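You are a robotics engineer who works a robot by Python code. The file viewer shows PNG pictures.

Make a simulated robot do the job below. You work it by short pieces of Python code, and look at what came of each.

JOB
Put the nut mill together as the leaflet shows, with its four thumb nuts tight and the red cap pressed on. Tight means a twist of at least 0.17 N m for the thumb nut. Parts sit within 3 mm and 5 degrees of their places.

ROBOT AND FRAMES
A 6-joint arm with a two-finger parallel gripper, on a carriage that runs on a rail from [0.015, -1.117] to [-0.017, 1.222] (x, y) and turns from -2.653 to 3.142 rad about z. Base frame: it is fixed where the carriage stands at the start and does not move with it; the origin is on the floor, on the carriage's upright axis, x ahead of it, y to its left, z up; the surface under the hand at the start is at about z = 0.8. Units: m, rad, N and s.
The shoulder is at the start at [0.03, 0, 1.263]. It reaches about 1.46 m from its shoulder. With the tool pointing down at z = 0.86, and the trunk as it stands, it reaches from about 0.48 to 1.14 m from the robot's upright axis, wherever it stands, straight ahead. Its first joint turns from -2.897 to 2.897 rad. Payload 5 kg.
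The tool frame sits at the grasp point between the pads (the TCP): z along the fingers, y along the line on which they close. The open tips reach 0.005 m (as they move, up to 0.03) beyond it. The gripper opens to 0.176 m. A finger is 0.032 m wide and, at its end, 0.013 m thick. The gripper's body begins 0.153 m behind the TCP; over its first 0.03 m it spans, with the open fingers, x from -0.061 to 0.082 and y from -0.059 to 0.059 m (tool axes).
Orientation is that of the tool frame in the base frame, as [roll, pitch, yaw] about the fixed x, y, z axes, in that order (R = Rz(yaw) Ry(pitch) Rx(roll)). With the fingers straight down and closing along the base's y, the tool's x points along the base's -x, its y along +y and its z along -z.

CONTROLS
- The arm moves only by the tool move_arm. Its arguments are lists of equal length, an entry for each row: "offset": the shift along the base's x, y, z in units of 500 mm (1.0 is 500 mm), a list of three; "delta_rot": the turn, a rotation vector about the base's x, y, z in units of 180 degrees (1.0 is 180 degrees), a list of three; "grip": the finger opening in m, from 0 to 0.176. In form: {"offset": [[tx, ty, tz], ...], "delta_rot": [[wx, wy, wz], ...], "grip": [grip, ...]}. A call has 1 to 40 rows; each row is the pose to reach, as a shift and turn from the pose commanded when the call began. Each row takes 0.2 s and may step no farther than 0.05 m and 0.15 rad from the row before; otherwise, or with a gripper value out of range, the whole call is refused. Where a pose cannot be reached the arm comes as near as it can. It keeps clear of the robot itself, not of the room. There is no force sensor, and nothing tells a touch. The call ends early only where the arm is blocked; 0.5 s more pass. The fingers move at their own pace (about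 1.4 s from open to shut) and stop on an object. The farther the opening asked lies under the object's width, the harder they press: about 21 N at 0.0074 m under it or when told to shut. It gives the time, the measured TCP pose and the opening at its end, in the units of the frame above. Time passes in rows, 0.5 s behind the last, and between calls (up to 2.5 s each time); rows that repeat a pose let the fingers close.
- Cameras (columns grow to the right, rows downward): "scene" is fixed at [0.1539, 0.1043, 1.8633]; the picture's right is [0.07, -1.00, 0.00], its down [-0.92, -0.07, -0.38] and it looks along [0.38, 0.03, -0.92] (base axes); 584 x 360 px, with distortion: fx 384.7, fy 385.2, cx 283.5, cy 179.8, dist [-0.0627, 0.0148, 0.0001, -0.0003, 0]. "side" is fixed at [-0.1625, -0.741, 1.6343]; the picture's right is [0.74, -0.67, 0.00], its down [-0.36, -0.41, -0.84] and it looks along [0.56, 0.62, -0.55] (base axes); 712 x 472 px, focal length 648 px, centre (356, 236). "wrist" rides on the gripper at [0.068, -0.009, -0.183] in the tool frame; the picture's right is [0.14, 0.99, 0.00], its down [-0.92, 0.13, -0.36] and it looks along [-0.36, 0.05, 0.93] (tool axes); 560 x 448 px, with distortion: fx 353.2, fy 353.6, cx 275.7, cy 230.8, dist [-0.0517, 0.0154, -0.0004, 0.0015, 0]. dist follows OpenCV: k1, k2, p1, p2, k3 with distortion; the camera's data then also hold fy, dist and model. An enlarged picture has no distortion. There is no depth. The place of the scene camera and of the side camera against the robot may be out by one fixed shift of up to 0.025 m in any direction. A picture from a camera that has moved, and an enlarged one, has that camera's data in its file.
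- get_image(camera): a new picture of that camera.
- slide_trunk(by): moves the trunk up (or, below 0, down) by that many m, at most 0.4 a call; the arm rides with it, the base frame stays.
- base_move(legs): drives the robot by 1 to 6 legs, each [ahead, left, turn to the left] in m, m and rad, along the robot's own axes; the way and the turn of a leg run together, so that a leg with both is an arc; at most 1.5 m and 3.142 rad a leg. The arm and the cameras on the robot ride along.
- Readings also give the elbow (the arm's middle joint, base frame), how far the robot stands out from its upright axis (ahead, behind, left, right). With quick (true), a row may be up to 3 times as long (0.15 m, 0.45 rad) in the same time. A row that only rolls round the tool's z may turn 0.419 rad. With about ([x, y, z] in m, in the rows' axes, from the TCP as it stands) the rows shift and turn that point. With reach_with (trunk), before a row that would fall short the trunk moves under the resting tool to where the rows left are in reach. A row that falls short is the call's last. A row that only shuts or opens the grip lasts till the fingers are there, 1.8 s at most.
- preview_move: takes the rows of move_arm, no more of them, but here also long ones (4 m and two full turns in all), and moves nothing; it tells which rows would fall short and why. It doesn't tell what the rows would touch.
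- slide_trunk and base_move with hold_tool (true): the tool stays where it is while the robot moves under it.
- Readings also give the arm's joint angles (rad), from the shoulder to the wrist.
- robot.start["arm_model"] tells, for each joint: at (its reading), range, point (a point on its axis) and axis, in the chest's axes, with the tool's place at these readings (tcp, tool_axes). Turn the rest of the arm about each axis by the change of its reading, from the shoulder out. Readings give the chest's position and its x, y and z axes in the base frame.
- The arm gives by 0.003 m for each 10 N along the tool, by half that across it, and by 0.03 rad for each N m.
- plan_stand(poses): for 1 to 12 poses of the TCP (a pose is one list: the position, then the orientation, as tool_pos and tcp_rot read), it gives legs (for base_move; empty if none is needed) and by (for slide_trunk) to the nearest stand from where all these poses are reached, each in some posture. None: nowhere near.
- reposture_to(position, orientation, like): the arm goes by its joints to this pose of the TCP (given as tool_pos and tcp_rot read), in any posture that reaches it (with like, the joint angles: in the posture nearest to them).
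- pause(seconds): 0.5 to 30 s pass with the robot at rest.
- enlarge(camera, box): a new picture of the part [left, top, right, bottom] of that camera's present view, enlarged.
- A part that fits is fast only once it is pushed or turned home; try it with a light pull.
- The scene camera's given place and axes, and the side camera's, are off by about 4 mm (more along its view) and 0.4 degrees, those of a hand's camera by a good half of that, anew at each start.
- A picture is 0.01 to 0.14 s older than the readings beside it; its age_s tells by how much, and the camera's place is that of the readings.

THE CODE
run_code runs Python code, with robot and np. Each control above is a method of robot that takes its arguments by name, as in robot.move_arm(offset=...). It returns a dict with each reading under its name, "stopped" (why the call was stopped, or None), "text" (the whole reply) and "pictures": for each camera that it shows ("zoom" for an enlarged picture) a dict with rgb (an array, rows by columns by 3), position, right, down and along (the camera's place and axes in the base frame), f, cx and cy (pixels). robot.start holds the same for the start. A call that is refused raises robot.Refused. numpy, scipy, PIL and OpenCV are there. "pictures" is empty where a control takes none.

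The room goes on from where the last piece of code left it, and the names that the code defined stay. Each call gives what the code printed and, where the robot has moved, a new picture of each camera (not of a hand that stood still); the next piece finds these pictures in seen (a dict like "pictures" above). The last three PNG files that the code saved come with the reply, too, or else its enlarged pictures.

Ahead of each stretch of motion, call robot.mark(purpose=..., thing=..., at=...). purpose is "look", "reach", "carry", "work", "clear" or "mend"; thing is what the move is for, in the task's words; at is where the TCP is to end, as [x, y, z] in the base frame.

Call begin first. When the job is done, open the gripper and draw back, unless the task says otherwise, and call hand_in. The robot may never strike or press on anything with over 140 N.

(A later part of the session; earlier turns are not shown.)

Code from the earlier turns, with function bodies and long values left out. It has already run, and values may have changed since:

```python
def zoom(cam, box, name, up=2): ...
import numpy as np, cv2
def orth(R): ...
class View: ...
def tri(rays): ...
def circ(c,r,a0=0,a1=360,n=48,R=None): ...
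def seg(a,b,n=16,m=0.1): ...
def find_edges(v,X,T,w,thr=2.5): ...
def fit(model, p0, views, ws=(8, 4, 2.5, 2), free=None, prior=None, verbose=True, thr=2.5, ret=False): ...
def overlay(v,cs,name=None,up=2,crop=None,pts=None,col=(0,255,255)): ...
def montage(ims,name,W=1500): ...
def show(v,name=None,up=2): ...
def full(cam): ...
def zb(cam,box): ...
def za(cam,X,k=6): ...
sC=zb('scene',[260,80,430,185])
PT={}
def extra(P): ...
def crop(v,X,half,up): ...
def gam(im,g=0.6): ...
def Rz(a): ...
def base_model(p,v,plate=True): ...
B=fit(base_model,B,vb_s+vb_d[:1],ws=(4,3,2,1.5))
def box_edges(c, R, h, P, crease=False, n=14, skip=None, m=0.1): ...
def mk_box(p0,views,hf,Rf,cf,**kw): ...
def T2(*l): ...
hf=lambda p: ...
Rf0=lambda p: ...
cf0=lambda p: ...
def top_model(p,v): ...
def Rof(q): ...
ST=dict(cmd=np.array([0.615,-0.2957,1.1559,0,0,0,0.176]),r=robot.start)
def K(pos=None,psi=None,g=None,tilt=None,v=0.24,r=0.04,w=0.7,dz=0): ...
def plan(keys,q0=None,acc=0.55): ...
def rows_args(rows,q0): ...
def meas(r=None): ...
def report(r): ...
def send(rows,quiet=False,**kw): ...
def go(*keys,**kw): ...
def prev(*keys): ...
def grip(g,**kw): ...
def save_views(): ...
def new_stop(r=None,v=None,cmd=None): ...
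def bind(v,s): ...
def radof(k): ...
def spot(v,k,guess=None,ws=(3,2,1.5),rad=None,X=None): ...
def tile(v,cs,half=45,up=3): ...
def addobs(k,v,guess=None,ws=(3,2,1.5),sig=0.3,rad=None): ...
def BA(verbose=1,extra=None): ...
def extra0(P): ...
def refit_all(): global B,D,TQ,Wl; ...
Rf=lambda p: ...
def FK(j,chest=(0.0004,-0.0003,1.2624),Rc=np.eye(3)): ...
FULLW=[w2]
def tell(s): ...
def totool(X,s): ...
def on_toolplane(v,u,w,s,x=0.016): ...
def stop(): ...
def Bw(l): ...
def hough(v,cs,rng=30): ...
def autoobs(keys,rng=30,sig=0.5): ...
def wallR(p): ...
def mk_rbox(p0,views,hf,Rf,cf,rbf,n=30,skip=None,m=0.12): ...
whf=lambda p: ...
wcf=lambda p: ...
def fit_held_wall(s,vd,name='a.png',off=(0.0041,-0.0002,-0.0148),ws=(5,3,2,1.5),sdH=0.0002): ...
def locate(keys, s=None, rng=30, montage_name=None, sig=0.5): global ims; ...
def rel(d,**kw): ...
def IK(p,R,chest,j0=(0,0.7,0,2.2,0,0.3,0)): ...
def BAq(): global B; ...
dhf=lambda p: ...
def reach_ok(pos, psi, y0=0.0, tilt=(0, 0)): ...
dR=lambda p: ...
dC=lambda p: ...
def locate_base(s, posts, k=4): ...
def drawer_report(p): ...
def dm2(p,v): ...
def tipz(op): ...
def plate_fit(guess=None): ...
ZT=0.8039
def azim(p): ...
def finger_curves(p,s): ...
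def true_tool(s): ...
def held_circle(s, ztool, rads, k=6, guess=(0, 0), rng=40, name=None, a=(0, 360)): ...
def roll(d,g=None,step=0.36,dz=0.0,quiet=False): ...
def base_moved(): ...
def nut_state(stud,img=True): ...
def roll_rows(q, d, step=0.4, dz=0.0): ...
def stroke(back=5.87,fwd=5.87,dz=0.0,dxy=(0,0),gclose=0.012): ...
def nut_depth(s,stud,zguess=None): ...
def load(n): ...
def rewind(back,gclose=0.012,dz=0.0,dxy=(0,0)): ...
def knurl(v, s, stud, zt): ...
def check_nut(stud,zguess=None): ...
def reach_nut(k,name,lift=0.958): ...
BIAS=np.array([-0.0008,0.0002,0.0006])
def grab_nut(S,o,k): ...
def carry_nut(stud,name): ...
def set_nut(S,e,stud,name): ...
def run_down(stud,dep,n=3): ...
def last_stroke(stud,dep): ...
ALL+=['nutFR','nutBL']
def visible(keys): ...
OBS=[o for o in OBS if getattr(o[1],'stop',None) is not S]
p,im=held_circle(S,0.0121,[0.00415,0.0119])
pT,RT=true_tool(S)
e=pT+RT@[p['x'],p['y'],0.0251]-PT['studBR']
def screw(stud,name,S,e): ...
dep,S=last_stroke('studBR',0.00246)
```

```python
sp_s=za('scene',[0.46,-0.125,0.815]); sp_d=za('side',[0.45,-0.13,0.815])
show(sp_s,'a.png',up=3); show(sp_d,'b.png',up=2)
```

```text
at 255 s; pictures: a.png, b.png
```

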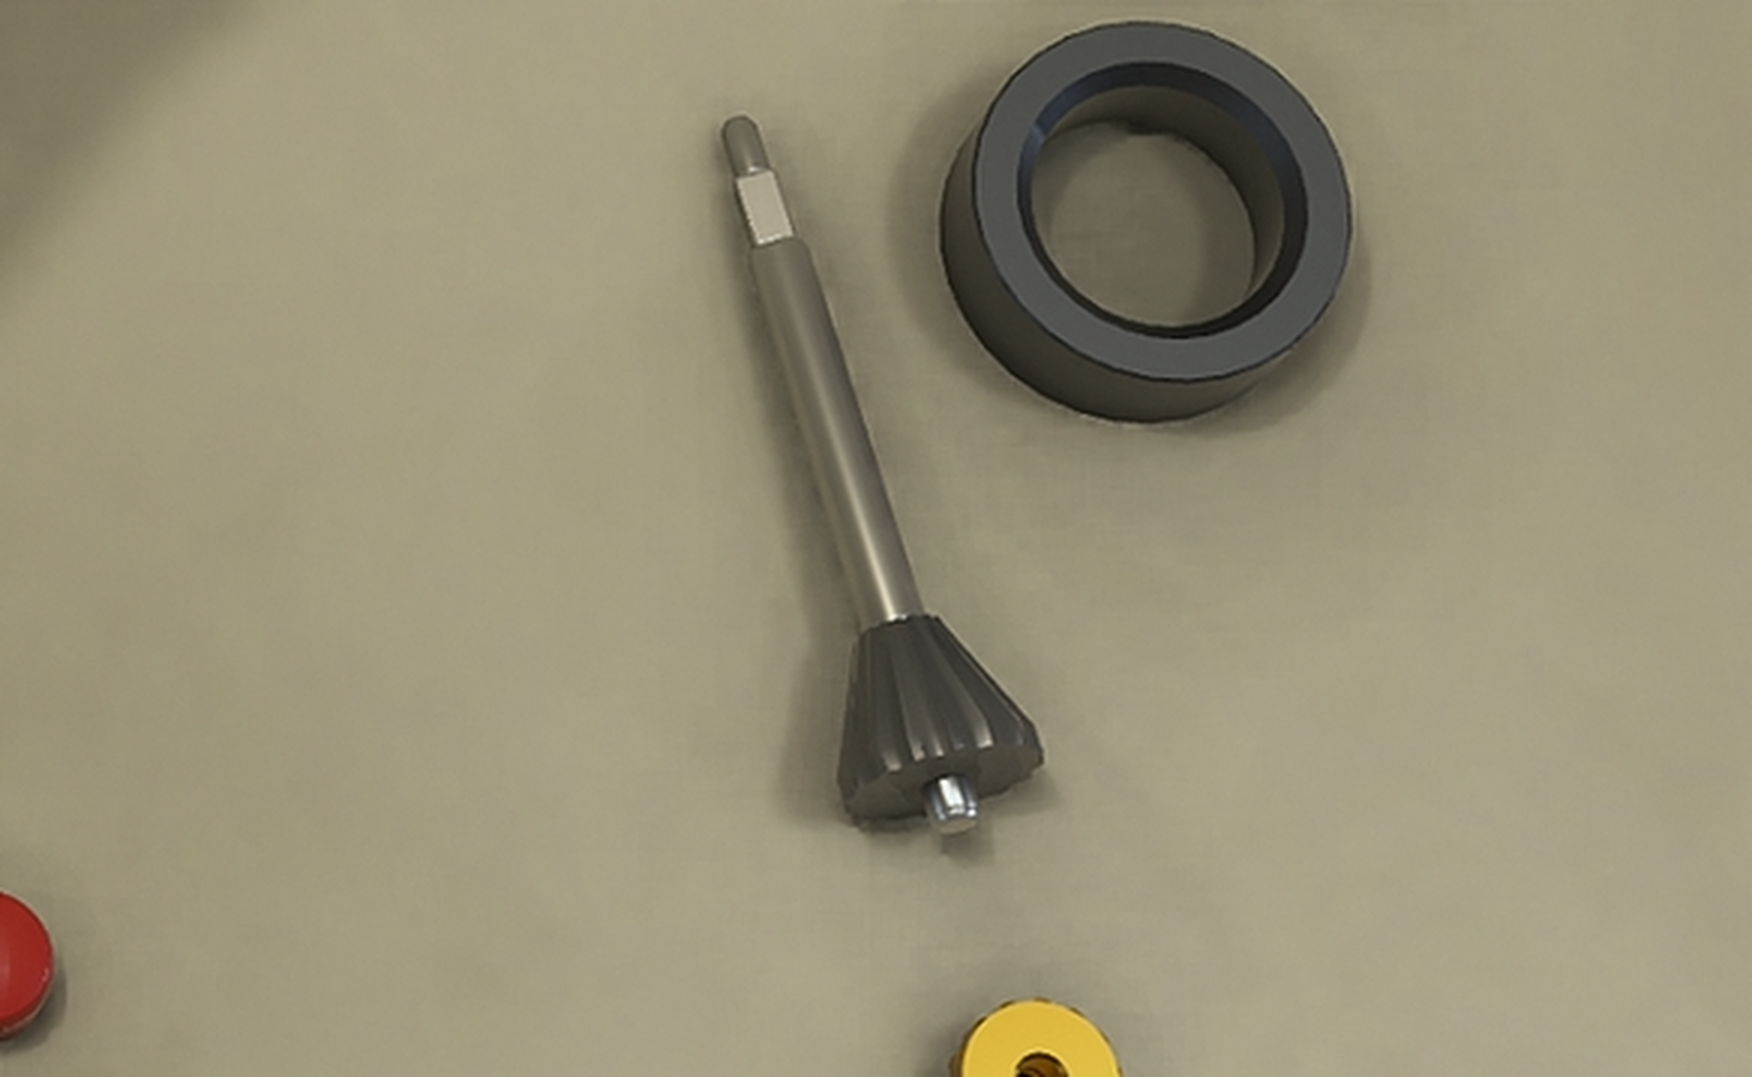

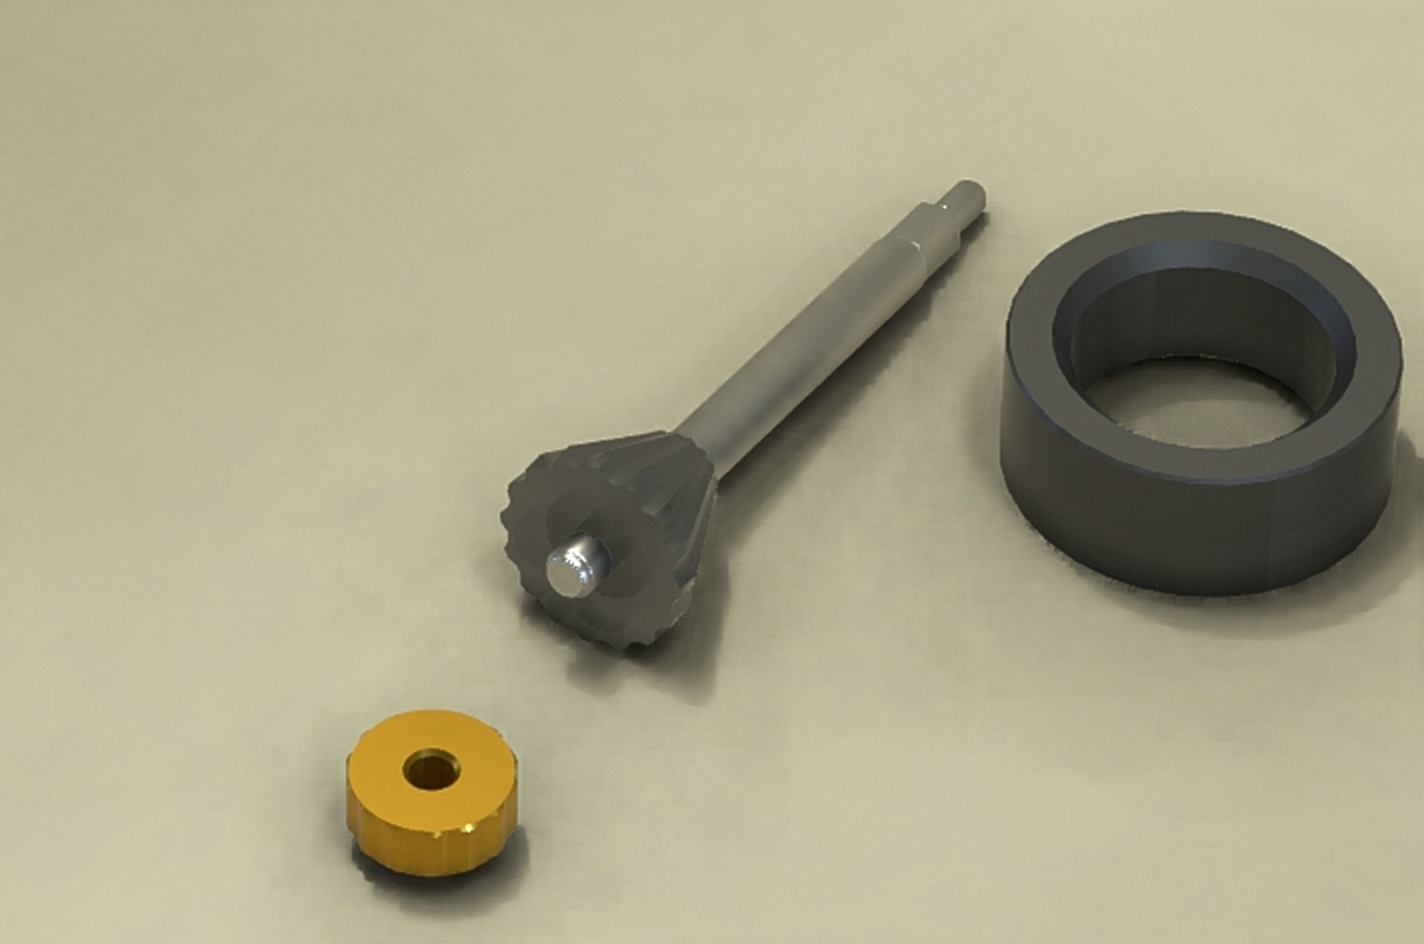

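```python
def T3(a,b): return tri([sp_s.ray(a[0]/3,a[1]/3),sp_d.ray(b[0]/2,b[1]/2)])
for nm,a,b in (('pin end',(957,826),(566,576)),('cone base',(941,783),(596,548)),('cone top',(897,634),(685,462)),('sq start',(778,250),(905,255)),('sq end',(756,184),(940,224)),('tip',(738,124),(972,195)),('ring',(1163,200),(1204,344))):
    X,e_=T3(a,b); print(nm,X,np.round(e_,4)); PT['sp_'+nm]=X
d=PT['sp_tip']-PT['sp_pin end']; print(np.linalg.norm(d),d/np.linalg.norm(d))
for k in ('cone base','cone top','sq start','sq end'): print(k,np.linalg.norm(PT['sp_'+k]-PT['sp_pin end']))
```

```text
pin end [ 0.414  -0.1362  0.8206] [0.0004 0.0004]
cone base [ 0.4211 -0.1342  0.82  ] [0.0009 0.0009]
cone top [ 0.4446 -0.1283  0.818 ] [0.0009 0.0009]
sq start [ 0.5078 -0.1118  0.8103] [0.0005 0.0005]
sq end [ 0.5191 -0.1086  0.8081] [0.0002 0.0002]
tip [ 0.5293 -0.106   0.8065] [0.0001 0.0001]
ring [ 0.5147 -0.1688  0.8273] [0. 0.]
0.12009583441410356 [ 0.9607  0.2513 -0.1178]
cone base 0.007431318117953607
cone top 0.03175775892372454
sq start 0.09752262359675655
sq end 0.109413386506446
at 255 s; pictures: none, as the robot has not moved
```

```python
ALL.remove('studBR'); PT['nutBR']=PT['studBR']+[0,0,0.0019]; ALL.append('nutBR')
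def reach_nut(k,name,ps,lift=0.958):
    gp=np.array([PT[k][0],PT[k][1],ZT+0.026])
    robot.mark(purpose='clear',thing='thumb nut',at=(ST['cmd'][:3]+[0,0,0.04]).tolist())
    grip(0.036,quiet=True)
    robot.mark(purpose='reach',thing=name,at=gp.tolist())
    p0=ST['cmd'][3]
    go(K(dz=lift-ST['cmd'][2],psi=p0+0.3,r=0.02),K([gp[0],gp[1],lift-0.01],psi=ps-0.45,g=0.040,r=0.03),K(gp+[0,0,0.04]-BIAS,psi=ps,r=0.005),K(gp+[0,0,0.014]-BIAS,v=0.05))
    S=stop(); locate(list(set(visible(ALL)+[k])))
    o=totool(PT[k],S); print('nut in tool',np.round(o*1000,2)); return S,o
S,o=reach_nut('nutD','fourth thumb nut',0.05)
if np.abs(o[:2]).max()<0.003:
    grab_nut(S,o,'nutD')
    S,e=carry_nut('studFL','fourth thumb nut')
```

```text
t=262.5 pos [ 0.378  -0.1487  0.8445] err mm [0.6 0.6 1.2] rot err mrad [-0.7  2.  -1.4] open 0.0388 j [1.192, 0.941, 0.0, 1.197, -0.002, 1.005, -1.239] 
locate [('nutD', np.float64(0.0))] []
stop 55 true TCP [ 0.3763 -0.1484  0.844 ] minus cmd [-1.1   0.96  0.72] rot [-0.5  2.7 -1.7]
nut in tool [-0.34 -0.77 27.33]
t=264.1 pos [ 0.3771 -0.15    0.8306] err mm [-0.6 -0.1  1.6] rot err mrad [-0.7  2.  -1.4] open 0.0247 j [1.192, 0.955, 0.0, 1.197, -0.002, 0.99, -1.241] 
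t=268.3 pos [0.4935 0.2462 0.9317] err mm [-0.4 -0.7  1.3] rot err mrad [-5.2  4.5  2.9] open 0.0247 j [0.817, 0.504, 0.0, 1.925, -0.007, 0.712, -2.955] 
locate [('nutFR', np.float64(0.0)), ('nutBL', np.float64(0.0))] []
stop 56 true TCP [0.4927 0.2464 0.9313] minus cmd [-1.24 -0.45  0.85] rot [-4.7  3.9  2.8]
held {'x': -0.31, 'y': -0.17, 'r0': 4.17, 'r1': 11.85}
nut bottom - stud top [-0.56 -0.41  3.65]
at 268 s; pictures: scene, wrist, side, a.png
```

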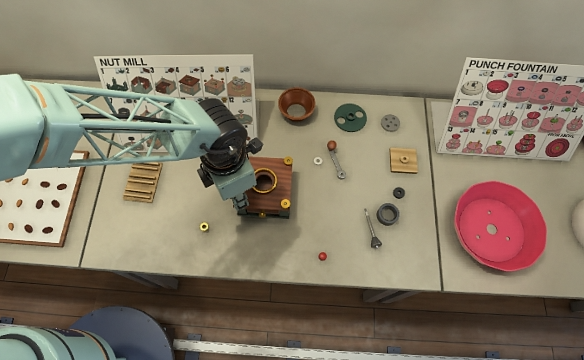

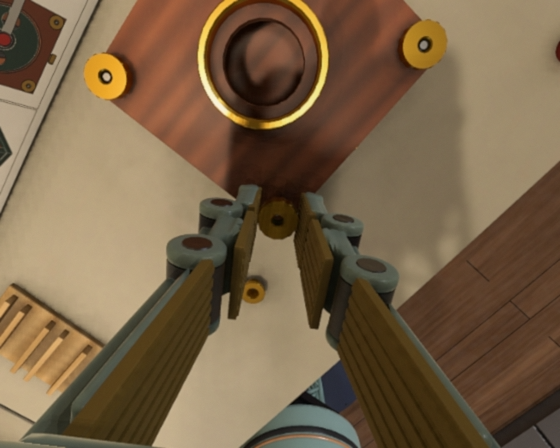

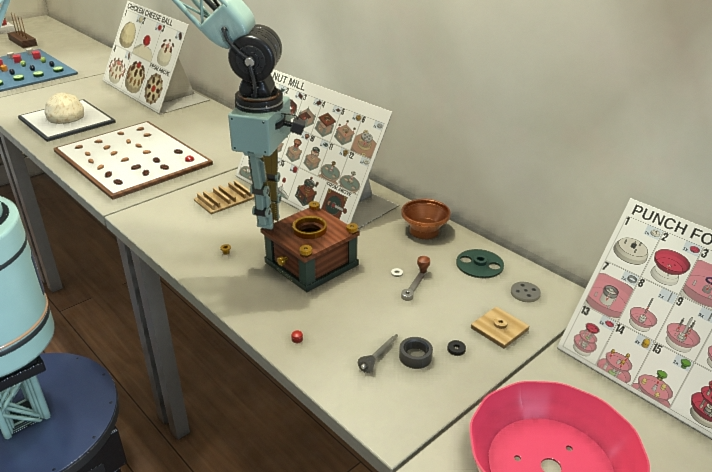

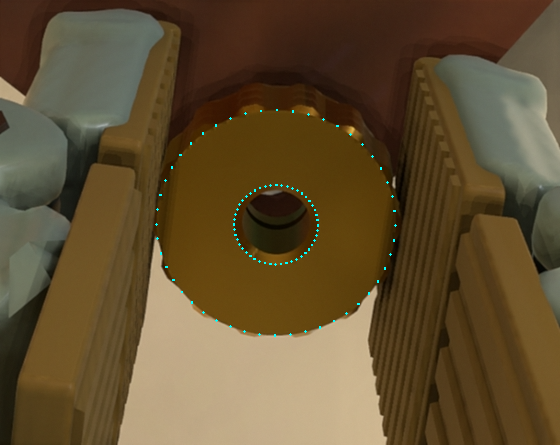

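```python
dep,S=screw('studFL','fourth thumb nut',S,e)
print('opening',ST['r']['opening'])
if ST['r']['opening']<0.0235: dep,S=run_down('studFL',dep)
```

```text
t=269.4 pos [0.4952 0.2474 0.9211] err mm [0.9 0.2 3.5] rot err mrad [-6.9  3.4  2.9] open 0.0247 j [0.815, 0.517, 0.0, 1.932, -0.009, 0.691, -2.951] 
locate [('nutFR', np.float64(0.1)), ('nutBL', np.float64(0.1))] []
stop 57 true TCP [0.4935 0.2469 0.9208] minus cmd [-0.86 -0.31  3.21] rot [-6.9  3.6  3.8]
stud below nut top: scan 6.0 fit 5.84 (r 1.98); by axis 6.05 mm
base moved [ 0.1   0.02 -2.44] knurl (world, tool, amp) (np.float64(13.1), np.float64(18.8), np.float64(0.26))
t=273.8 pos [0.4942 0.2463 0.9191] err mm [-0.1 -0.9  1.5] rot err mrad [-5.2  2.4 -3.2] open 0.0247 j [0.815, 0.517, 0.0, 1.934, -0.007, 0.689, 2.943] 
locate [('nutFR', np.float64(0.0))] []
stop 58 true TCP [0.4935 0.2464 0.9183] minus cmd [-0.84 -0.78  0.78] rot [-4.1  2.1 -3.4]
stud below nut top: scan 4.8 fit 4.91 (r 1.98); by axis 3.52 mm
base moved [ 0.1   0.02 -2.35] knurl (world, tool, amp) (np.float64(8.6), np.float64(17.9), np.float64(0.25))
opening 0.0247
at 274 s; pictures: scene, wrist, side, a.png
```

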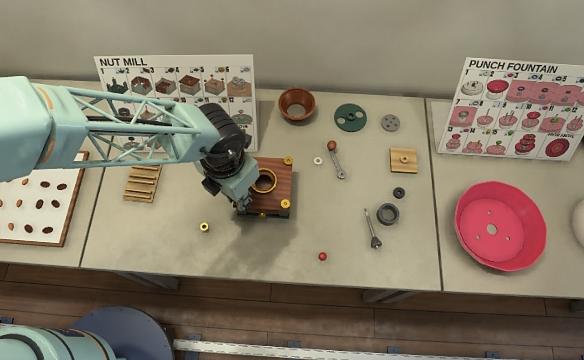

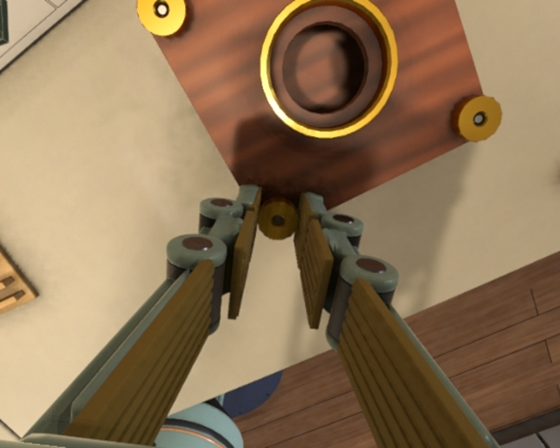

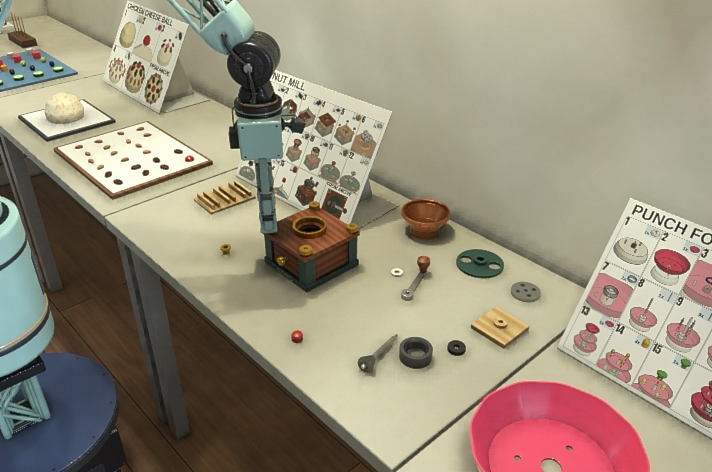

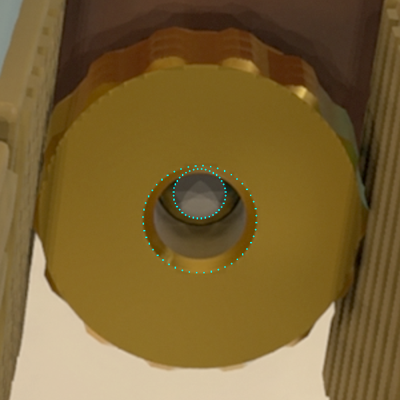

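```python
stroke(back=5.89,fwd=5.89); dep,im,S=check_nut('studFL',0.9025+0.004); print(ST['r']['opening'])
if ST['r']['opening']<0.0236: dep,S=run_down('studFL',dep,n=2)
```

```text
t=284.0 pos [0.4951 0.2483 0.9176] err mm [0.8 1.1 0. ] rot err mrad [-4.   4.  -5.2] open 0.0235 j [0.815, 0.52, 0.0, 1.934, -0.007, 0.688, 2.944] 
locate [('nutFR', np.float64(0.0))] []
stop 59 true TCP [0.4937 0.2473 0.9178] minus cmd [-0.58  0.12  0.25] rot [-3.6  4.3 -6. ]
stud below nut top: scan 4.0 fit 3.99 (r 1.99); by axis 2.91 mm
base moved [ 0.14  0.08 -3.06] knurl (world, tool, amp) (np.float64(9.6), np.float64(19.0), np.float64(0.25))
0.0235
t=293.2 pos [0.4939 0.2473 0.9165] err mm [-0.4  0.1 -0.9] rot err mrad [ 2.7  6.6 -7.2] open 0.0227 j [0.817, 0.522, 0.0, 1.932, -0.005, 0.695, 2.943] 
locate [('nutFR', np.float64(0.0))] []
stop 60 true TCP [0.4931 0.2469 0.9164] minus cmd [-1.18 -0.25 -1.03] rot [ 2.4  6.4 -7.9]
stud below nut top: scan 3.2 fit 3.12 (r 1.99); by axis 1.65 mm
base moved [ 0.02  0.18 -1.56] knurl (world, tool, amp) (np.float64(2.5), np.float64(12.0), np.float64(0.26))
t=302.6 pos [0.4939 0.2474 0.9167] err mm [-0.4  0.2 -0.7] rot err mrad [-0.4  3.9 -4.2] open 0.023 j [0.817, 0.52, 0.0, 1.934, -0.005, 0.691, 2.939] 
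locate [('nutFR', np.float64(0.0))] []
stop 61 true TCP [0.4933 0.2472 0.9169] minus cmd [-1.04  0.06 -0.54] rot [-1.   4.4 -4.8]
stud below nut top: scan 2.2 fit 2.29 (r 2.00); by axis 1.01 mm
base moved [ 0.    0.22 -1.22] knurl (world, tool, amp) (np.float64(21.3), np.float64(5.0), np.float64(0.26))
at 303 s; pictures: scene, wrist, side, a.png
```

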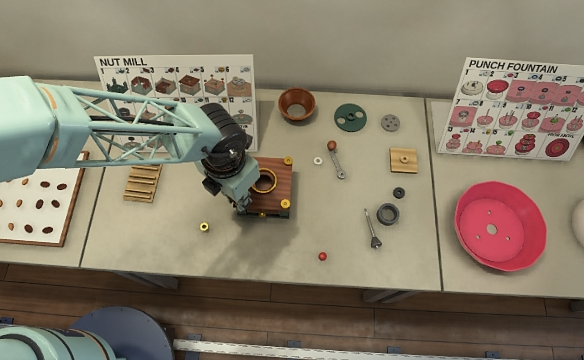

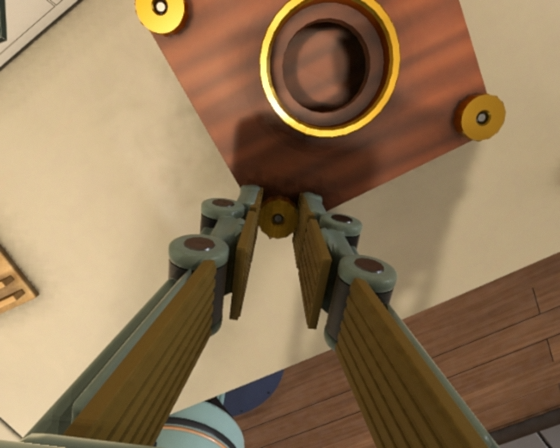

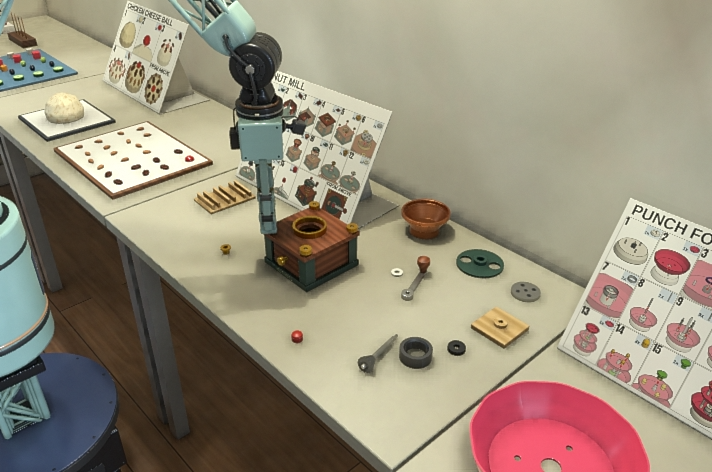

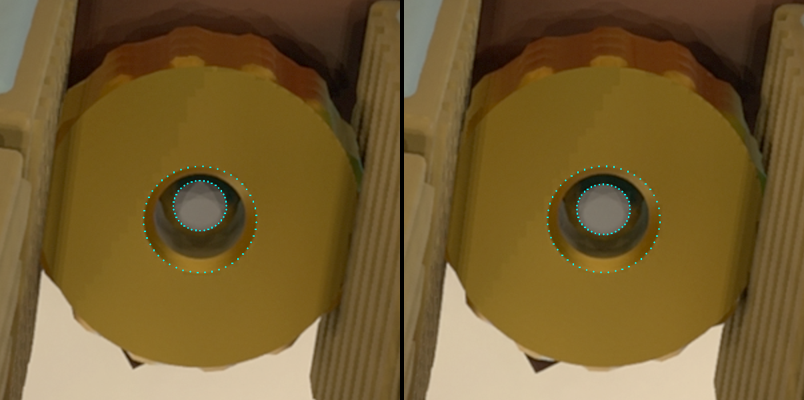

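```python
dep,S=last_stroke('studFL',0.002355)
```

```text
forward 4.481061869541038 32
t=311.7 pos [0.4947 0.2465 0.9165] err mm [ 0.4 -0.7 -0.9] rot err mrad [-11.2   1.7   1.1] open 0.0243 j [0.813, 0.517, 0.0, 1.941, -0.01, 0.674, 1.925] 
locate [('bush', np.float64(0.3)), ('nutFR', np.float64(5.4)), ('nutBL', np.float64(0.1))] []
stop 62 true TCP [0.4939 0.2479 0.9164] minus cmd [-0.44  0.74 -0.95] rot [-11.3   0.3  -0.4]
stud below nut top: scan 1.8 fit 1.82 (r 2.00); by axis 0.55 mm
base moved [-0.02  0.21 -1.31] knurl (world, tool, amp) (np.float64(2.9), np.float64(5.2), np.float64(0.26))
at 312 s; pictures: scene, wrist, side, a.png
```

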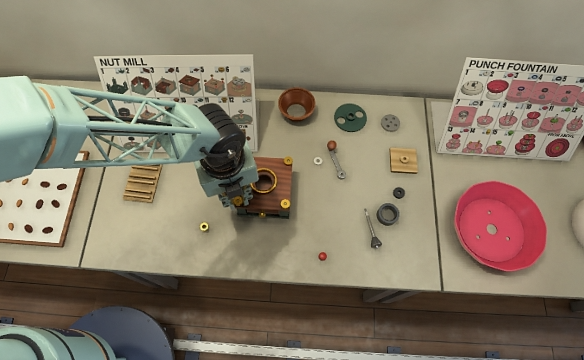

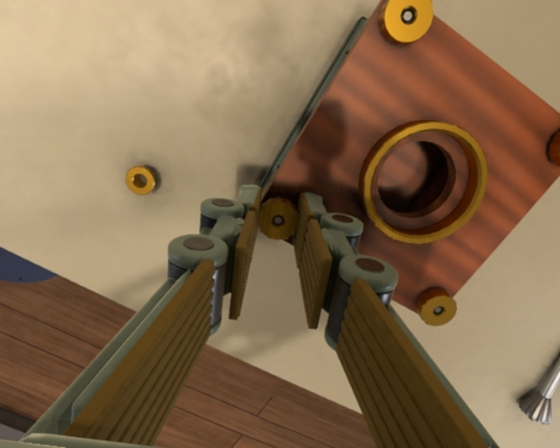

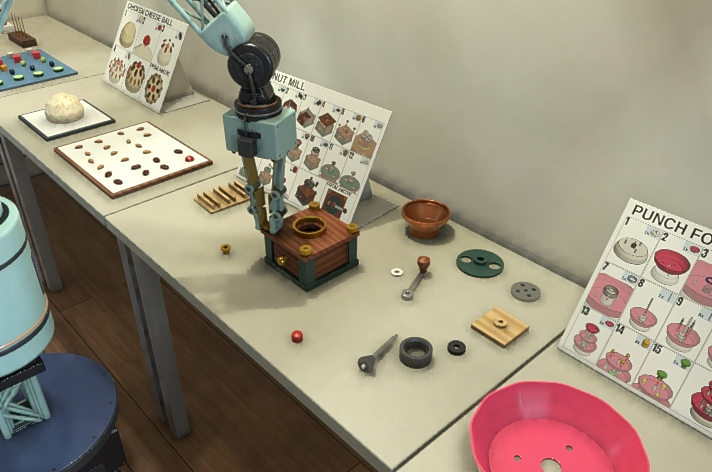

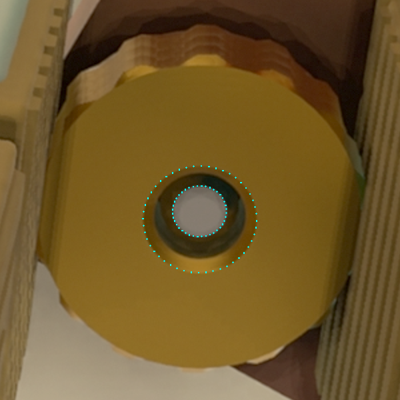

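```python
def arc_toward(v,c,near=True,half=70):
    P=v.pose()[0]; a=np.degrees(np.arctan2(P[1]-c[1],P[0]-c[0]))+(0 if near else 180); return a-half,a+half
def disc_fit(c,r,h,views,inner=(),ws=(5,3,2,1.5),thr=2.0):
    p=dict(x=c[0],y=c[1],z=c[2],r=r,h=h,**{'ri%d'%i:x for i,x in enumerate(inner)})
    def mod(p,v):
        cc=np.array([p['x'],p['y'],p['z']])
        o=[circ(cc,p['r'],n=70),circ(cc-[0,0,p['h']],p['r'],*arc_toward(v,cc),n=30)]
        return o+[circ(cc,p['ri%d'%i],n=40) for i in range(len(inner))]
    p=fit(mod,p,views,ws=ws,thr=thr); return p,[overlay(v,mod(p,v),crop=14) for v in views],mod
V={k:[za('scene',X),za('side',X)] for k,X in (('sieve',PT['sieve']),('lid',PT['lid']),('ring',PT['sp_ring']),('hopper',[0.839,0.112,0.84]),('spacer',PT['spacer']),('washer',PT['washer']),('cap',[0.383,0.012,0.815]),('bush',PT['bush']),('crank',[0.67,-0.02,0.82]))}
ims=[]
SV,i_,_=disc_fit(PT['sieve'],0.030,0.0075,V['sieve'],[0.0042]); ims+=i_
RG,i_,_=disc_fit(PT['sp_ring'],0.030,0.0234,V['ring'],[0.0225]); ims+=i_
LD,i_,_=disc_fit(PT['lid']-[0,0,0.010],0.050,0.005,V['lid']); ims+=i_
montage(ims,'a.png',1500)
montage([show(v) for v in V['hopper']],'b.png',1500)
```

```text
{'x': 0.82225, 'y': -0.18837, 'z': 0.81141, 'r': 0.02982, 'h': 0.00797, 'ri0': 0.00423} med|r| 0.11 n=278
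{'x': 0.51485, 'y': -0.16873, 'z': 0.82756, 'r': 0.02941, 'h': 0.02405, 'ri0': 0.02286} med|r| 0.31 n=276
{'x': 0.83248, 'y': -0.06073, 'z': 0.8093, 'r': 0.05178, 'h': 0.00551} med|r| 0.11 n=198
at 312 s; pictures: a.png, b.png
```

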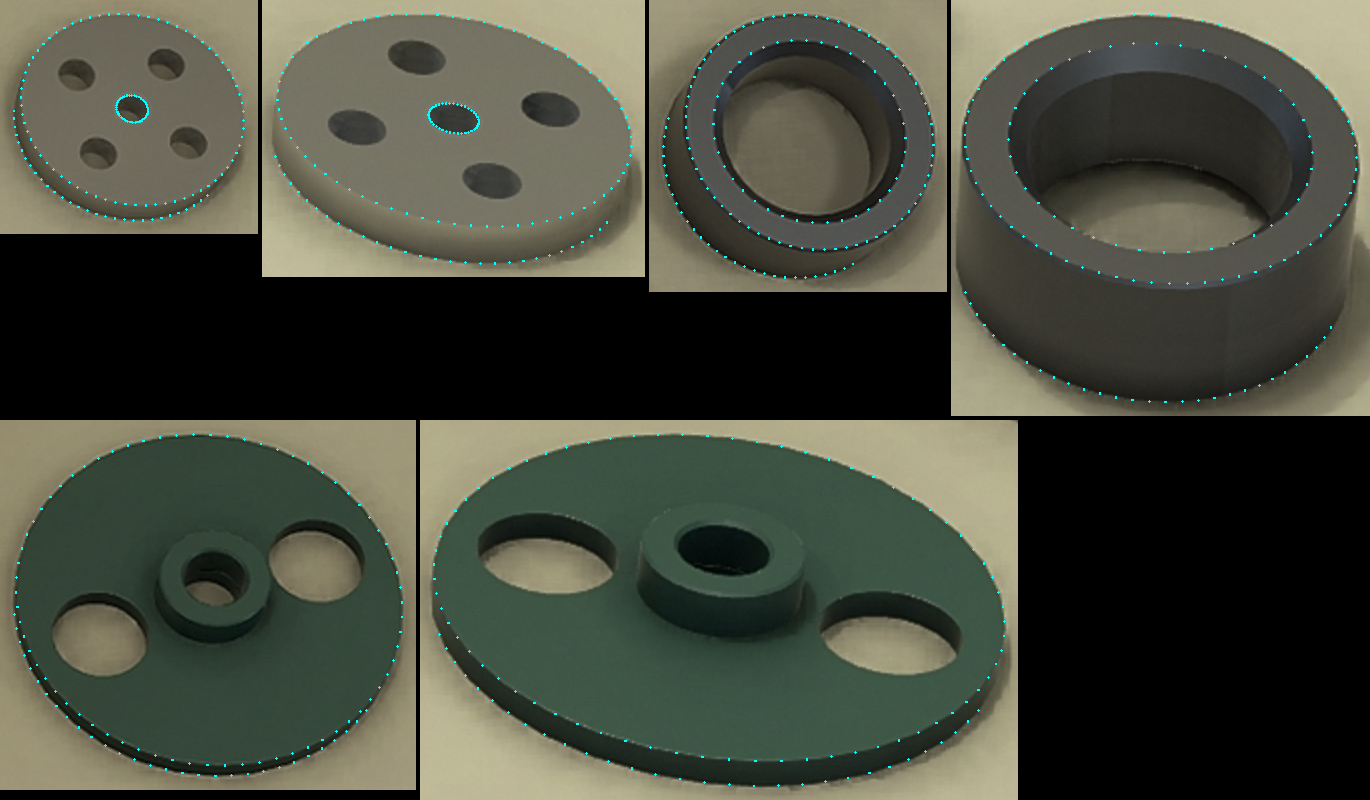

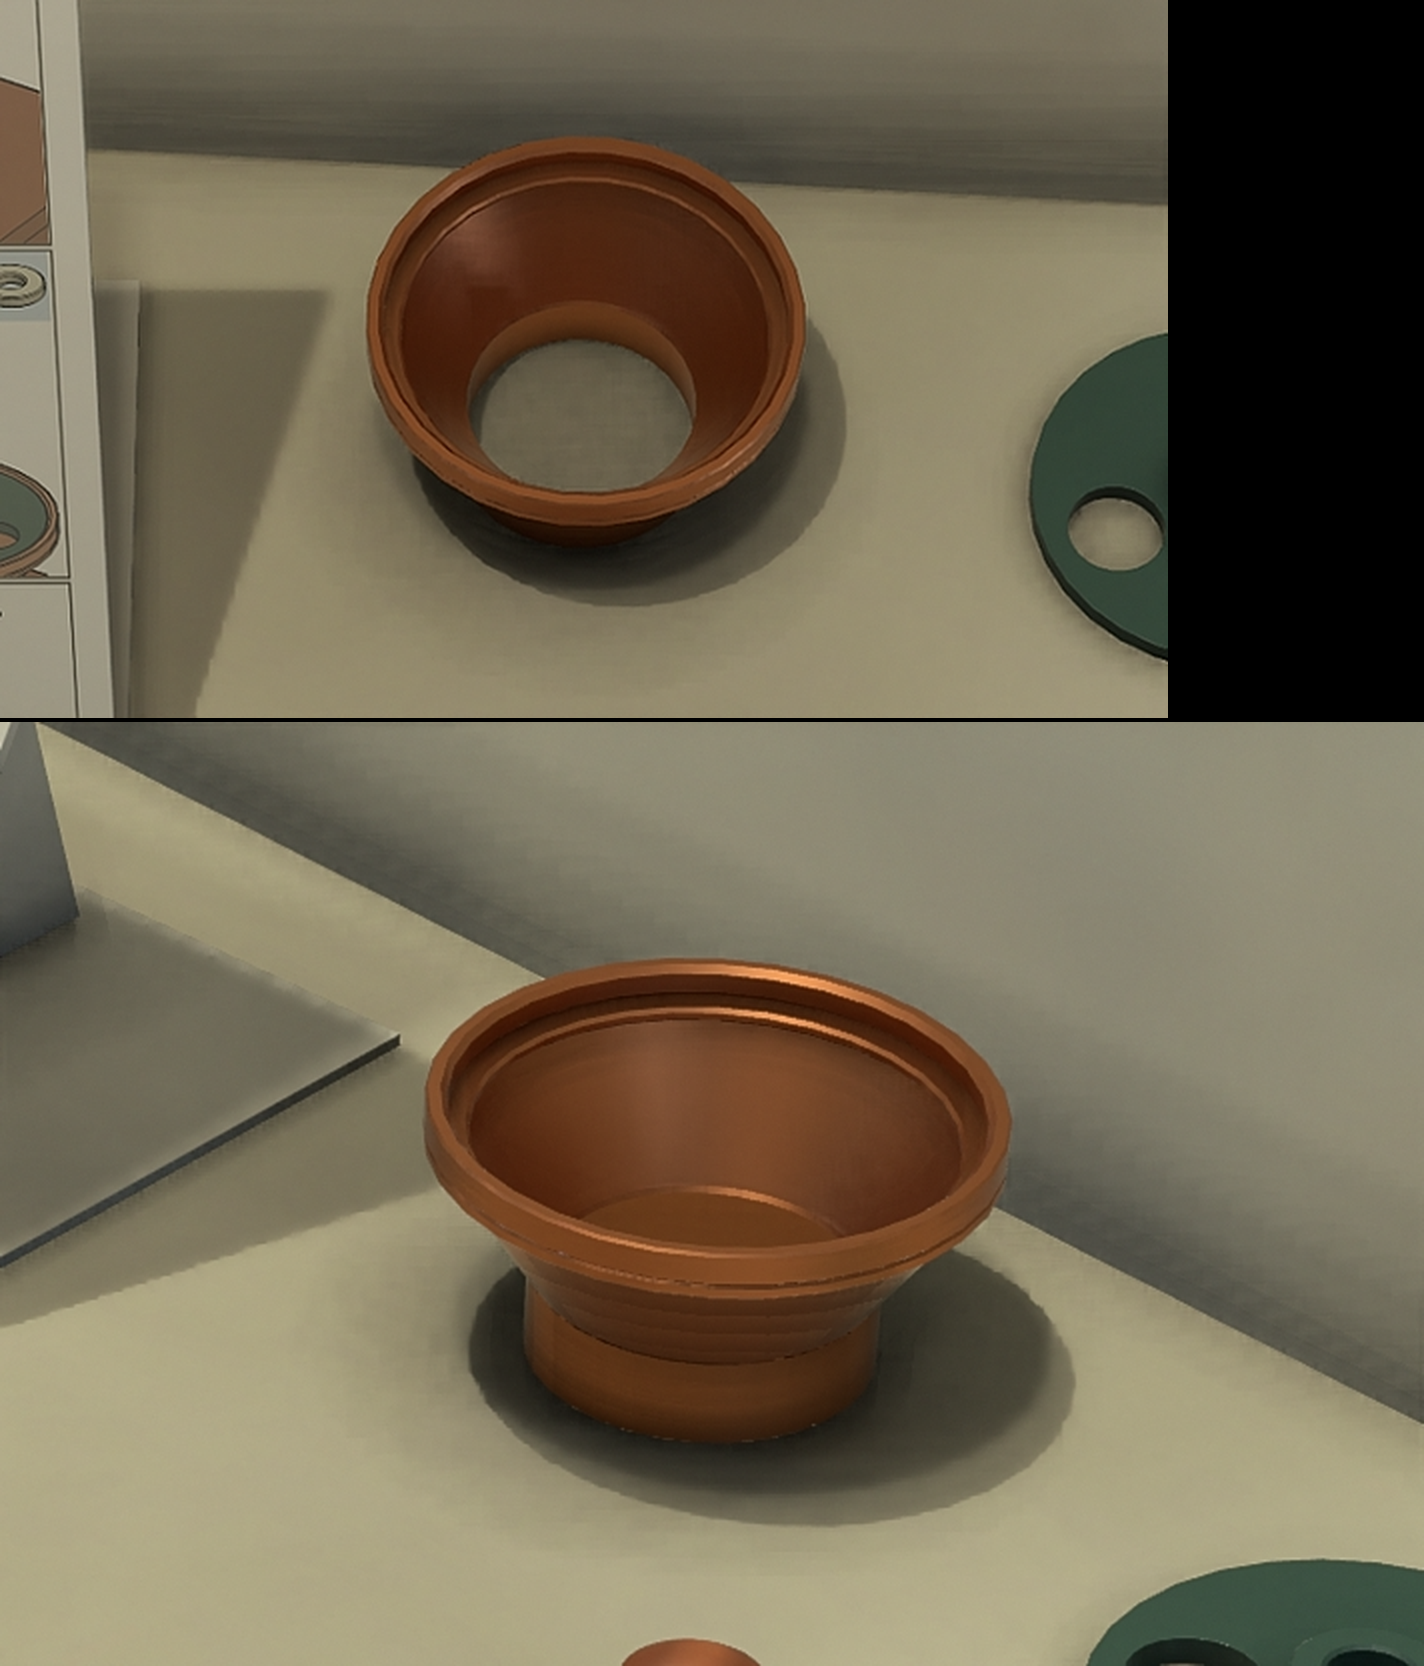

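```python
vs,vd=V['hopper']
print('table back edge',vs.onz(100,77.5,0.8036),vs.onz(550,101.5,0.8036))
def hop_mod(p,v):
    c=np.array([p['x'],p['y'],p['z']])
    return [circ(c,p['r'],*arc_toward(v,c,False,85),n=50),circ(c,p['ri'],*arc_toward(v,c,True,70),n=40),circ(c-[0,0,p['h']],p['rb'],*arc_toward(v,c,True,35 if v.cam=='scene' else 80),n=30)]
X,_=T2((vs,586,318),(vd,718,1104-722)); print(X)
HP=fit(hop_mod,dict(x=X[0],y=X[1],z=X[2],r=0.0575,ri=0.054,h=X[2]-0.8036,rb=0.0355),V['hopper'],ws=(6,4,2,1.5))
ims=[overlay(v,hop_mod(HP,v),crop=14) for v in V['hopper']]
def holes_fit(c,R,r,n,views,a):
    mod=lambda p,v:[circ([p['x']+p['R']*np.cos(p['a']+i*2*np.pi/n),p['y']+p['R']*np.sin(p['a']+i*2*np.pi/n),p['z']],p['r'],n=28) for i in range(n)]
    p=fit(mod,dict(x=c[0],y=c[1],z=c[2],R=R,r=r,a=a),views,ws=(5,3,2,1.5),thr=1.5); return p,[overlay(v,mod(p,v),crop=14) for v in views]
h=sC.onz(911/2,266/2,SV['z'])-[SV['x'],SV['y'],SV['z']]; SH,i_=holes_fit([SV['x'],SV['y'],SV['z']],np.hypot(*h[:2]),0.005,4,V['sieve'],np.arctan2(h[1],h[0])); ims+=i_
h=sC.onz(678/2,237/2,LD['z'])-[LD['x'],LD['y'],LD['z']]; LH,i_=holes_fit([LD['x'],LD['y'],LD['z']],np.hypot(*h[:2]),0.013,2,V['lid'],np.arctan2(h[1],h[0])); ims+=i_
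print('deg',np.degrees(SH['a']),np.degrees(LH['a']))
vc=[za('scene',Bw([0,0,0.9])),za('side',Bw([0,0,0.9]))]
cm=lambda p,v:[circ([p['x'],p['y'],p['z']],p['ro'],*((-150,60) if v.cam=='scene' else (0,360)),n=60),circ([p['x'],p['y'],p['z']],p['ri'],*((-150,60) if v.cam=='scene' else (0,360)),n=60)]
CO=fit(cm,dict(x=B['x']-0.0007,y=B['y']+0.0007,z=0.9054,ro=0.0353,ri=0.0322),vc,ws=(3,2,1.5)); ims+=[overlay(v,cm(CO,v),crop=14) for v in vc]
montage(ims,'a.png',1500)
gam(show(zb('scene',[330,40,530,130]),up=2),0.6).save('b.png')
```

```text
table back edge [0.9238 0.2236 0.8036] [ 0.9266 -0.0259  0.8036]
[0.8402 0.1127 0.8598]
{'x': 0.83996, 'y': 0.11266, 'z': 0.86033, 'r': 0.05644, 'ri': 0.05362, 'h': 0.0565, 'rb': 0.03458} med|r| 0.17 n=240
{'x': 0.82226, 'y': -0.18835, 'z': 0.81143, 'R': 0.01749, 'r': 0.00483, 'a': -0.57662} med|r| 0.04 n=224
{'x': 0.83245, 'y': -0.0607, 'z': 0.80933, 'R': 0.03201, 'r': 0.01286, 'a': -1.12716} med|r| 0.11 n=110
deg -33.03809238099166 -64.58124111406076
{'x': 0.55541, 'y': 0.18621, 'z': 0.90575, 'ro': 0.03532, 'ri': 0.03205} med|r| 0.19 n=209
at 312 s; pictures: a.png, b.png
```

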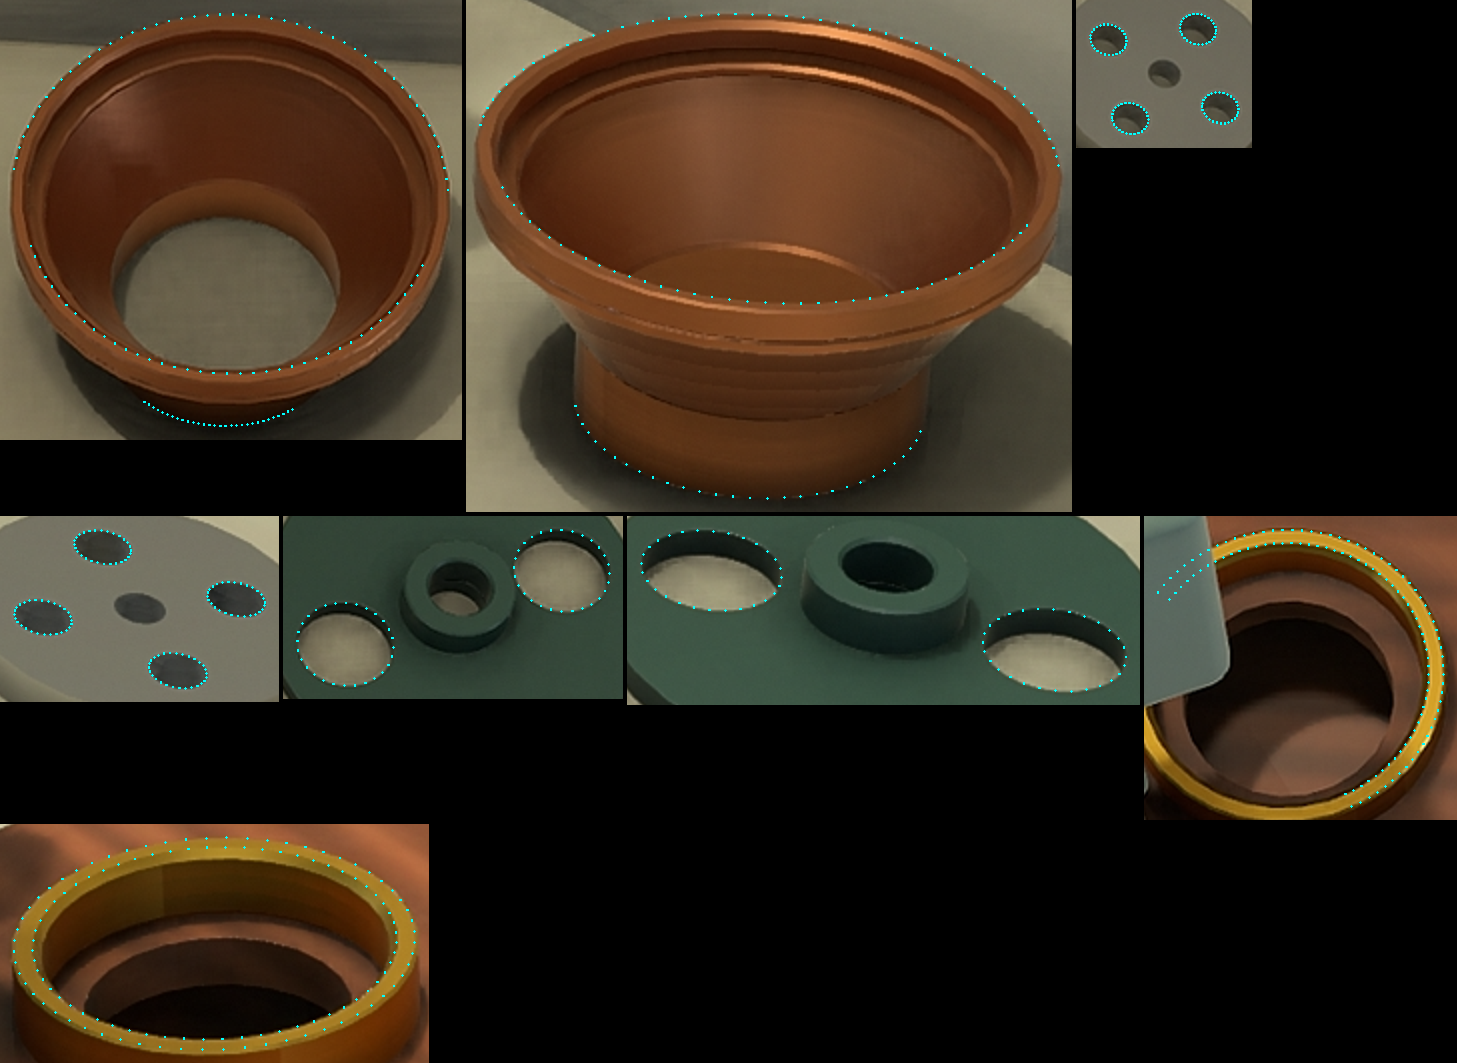

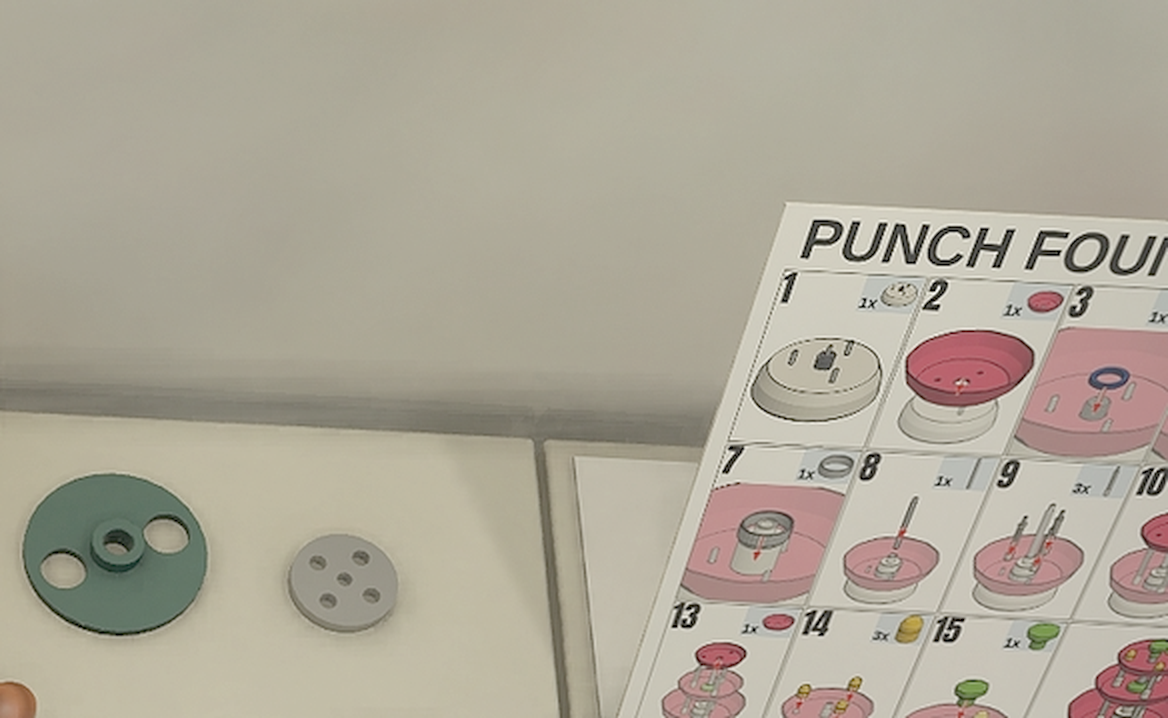

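```python
ALL.remove('studFL'); PT['nutFL']=PT['studFL']+[0,0,0.0019]; ALL.append('nutFL')
robot.mark(purpose='clear',thing='fourth thumb nut',at=(ST['cmd'][:3]+[0,0,0.045]).tolist())
grip(0.036,quiet=True)
go(K(dz=0.048,psi=ST['cmd'][3]+0.25,g=0.045))
robot.mark(purpose='reach',thing='sieve disc',at=[SV['x'],SV['y'],0.83])
c0=np.array(ST['r']['chest position']); a0=np.array(ST['r']['chest axes']); p0=meas()[0]
r=robot.base_move(legs=[[0.0034,-0.245,0.0]]); ST['r']=r; print(r['text'])
c1=np.array(r['chest position']); a1=np.array(r['chest axes']); print(c1-c0,meas()[0]-p0,a0[0],a1[0])
```

```text
t=314.1 pos [0.4945 0.2487 0.9671] err mm [0.2 1.5 1.7] rot err mrad [-0.8  1.9  1. ] open 0.0446 j [0.817, 0.466, 0.0, 1.901, -0.002, 0.775, 1.665] 
time: 316.2
tool_pos: [0.4954, -0.0012, 0.9669]
tcp_rot: [-3.142, 0.0, 0.658]
opening: 0.0446
joint angles: [0.819, 0.466, 0.0, 1.901, 0.0, 0.775, 1.663]
elbow: [0.254, 0.2645, 1.6043]
trunk travel left (down, up): [-0.011, 0.339]
robot x, y, heading: [-0.0066, 0.5072, -0.007]
stands out: [0.576, 0.247, 0.949, 1.855]
chest position: [-0.0059, 0.5049, 1.0438]
chest axes: [[1.0, -0.0026, -0.0001], [0.0026, 1.0, 0.0], [0.0001, 0.0, 1.0]]
[ 0.0045 -0.2496 -0.0007] [ 0.0009 -0.2499 -0.0002] [ 1.     -0.0006  0.    ] [ 1.     -0.0026 -0.0001]
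at 316 s; pictures: scene, wrist, side
```

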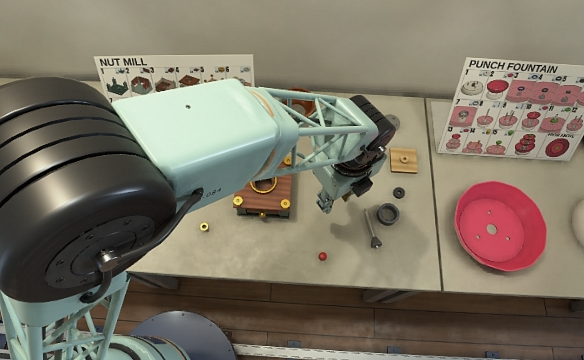

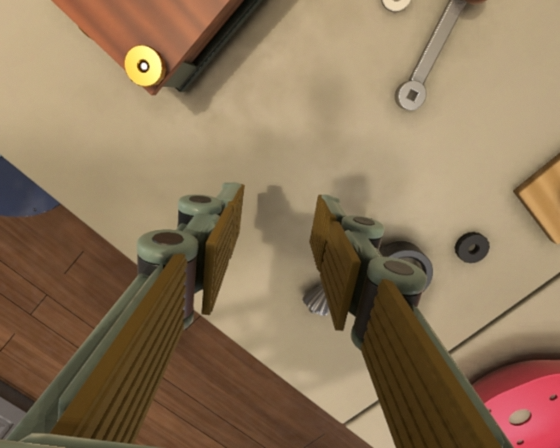

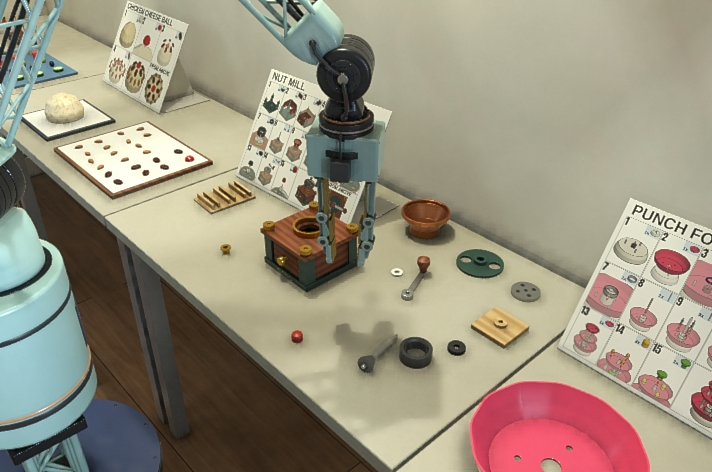

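```python
ST['cmd'][:3]+=[0.002,-0.2503,0]; ST['cmd'][3]-=0.002
PT['sieve']=np.array([SV['x'],SV['y'],SV['z']])
gp=np.array([SV['x'],SV['y'],0.8307])
keys=[K(gp+[0,0,0.075],psi=SH['a']-0.25,g=0.08,r=0.04),K(gp+[0,0,0.03]-BIAS,psi=SH['a'],r=0.005),K(gp+[0,0,0.014]-BIAS,v=0.05)]
prev(*keys); go(*keys)
S=stop(); locate(['sieve','block','lid','washer'])
o=totool(PT['sieve'],S); print(np.round(o*1000,2))
show(za('side',gp),'a.png',up=1)
```

```text
17 rows
every row is in reach
t=319.9 pos [ 0.8221 -0.1877  0.8455] err mm [-0.9  0.9  1.4] rot err mrad [-1.1  3.1 -1. ] open 0.0797 j [0.71, 1.105, 0.0, 0.813, -0.002, 1.225, -0.134] 
locate [('sieve', np.float64(0.7)), ('block', np.float64(0.2)), ('lid', np.float64(0.3))] []
stop 63 true TCP [ 0.821  -0.1866  0.845 ] minus cmd [-2.06  1.96  0.91] rot [-1.4  3.7 -1.7]
[-2.1  -0.68 33.59]
at 320 s; pictures: scene, wrist, side, a.png
```

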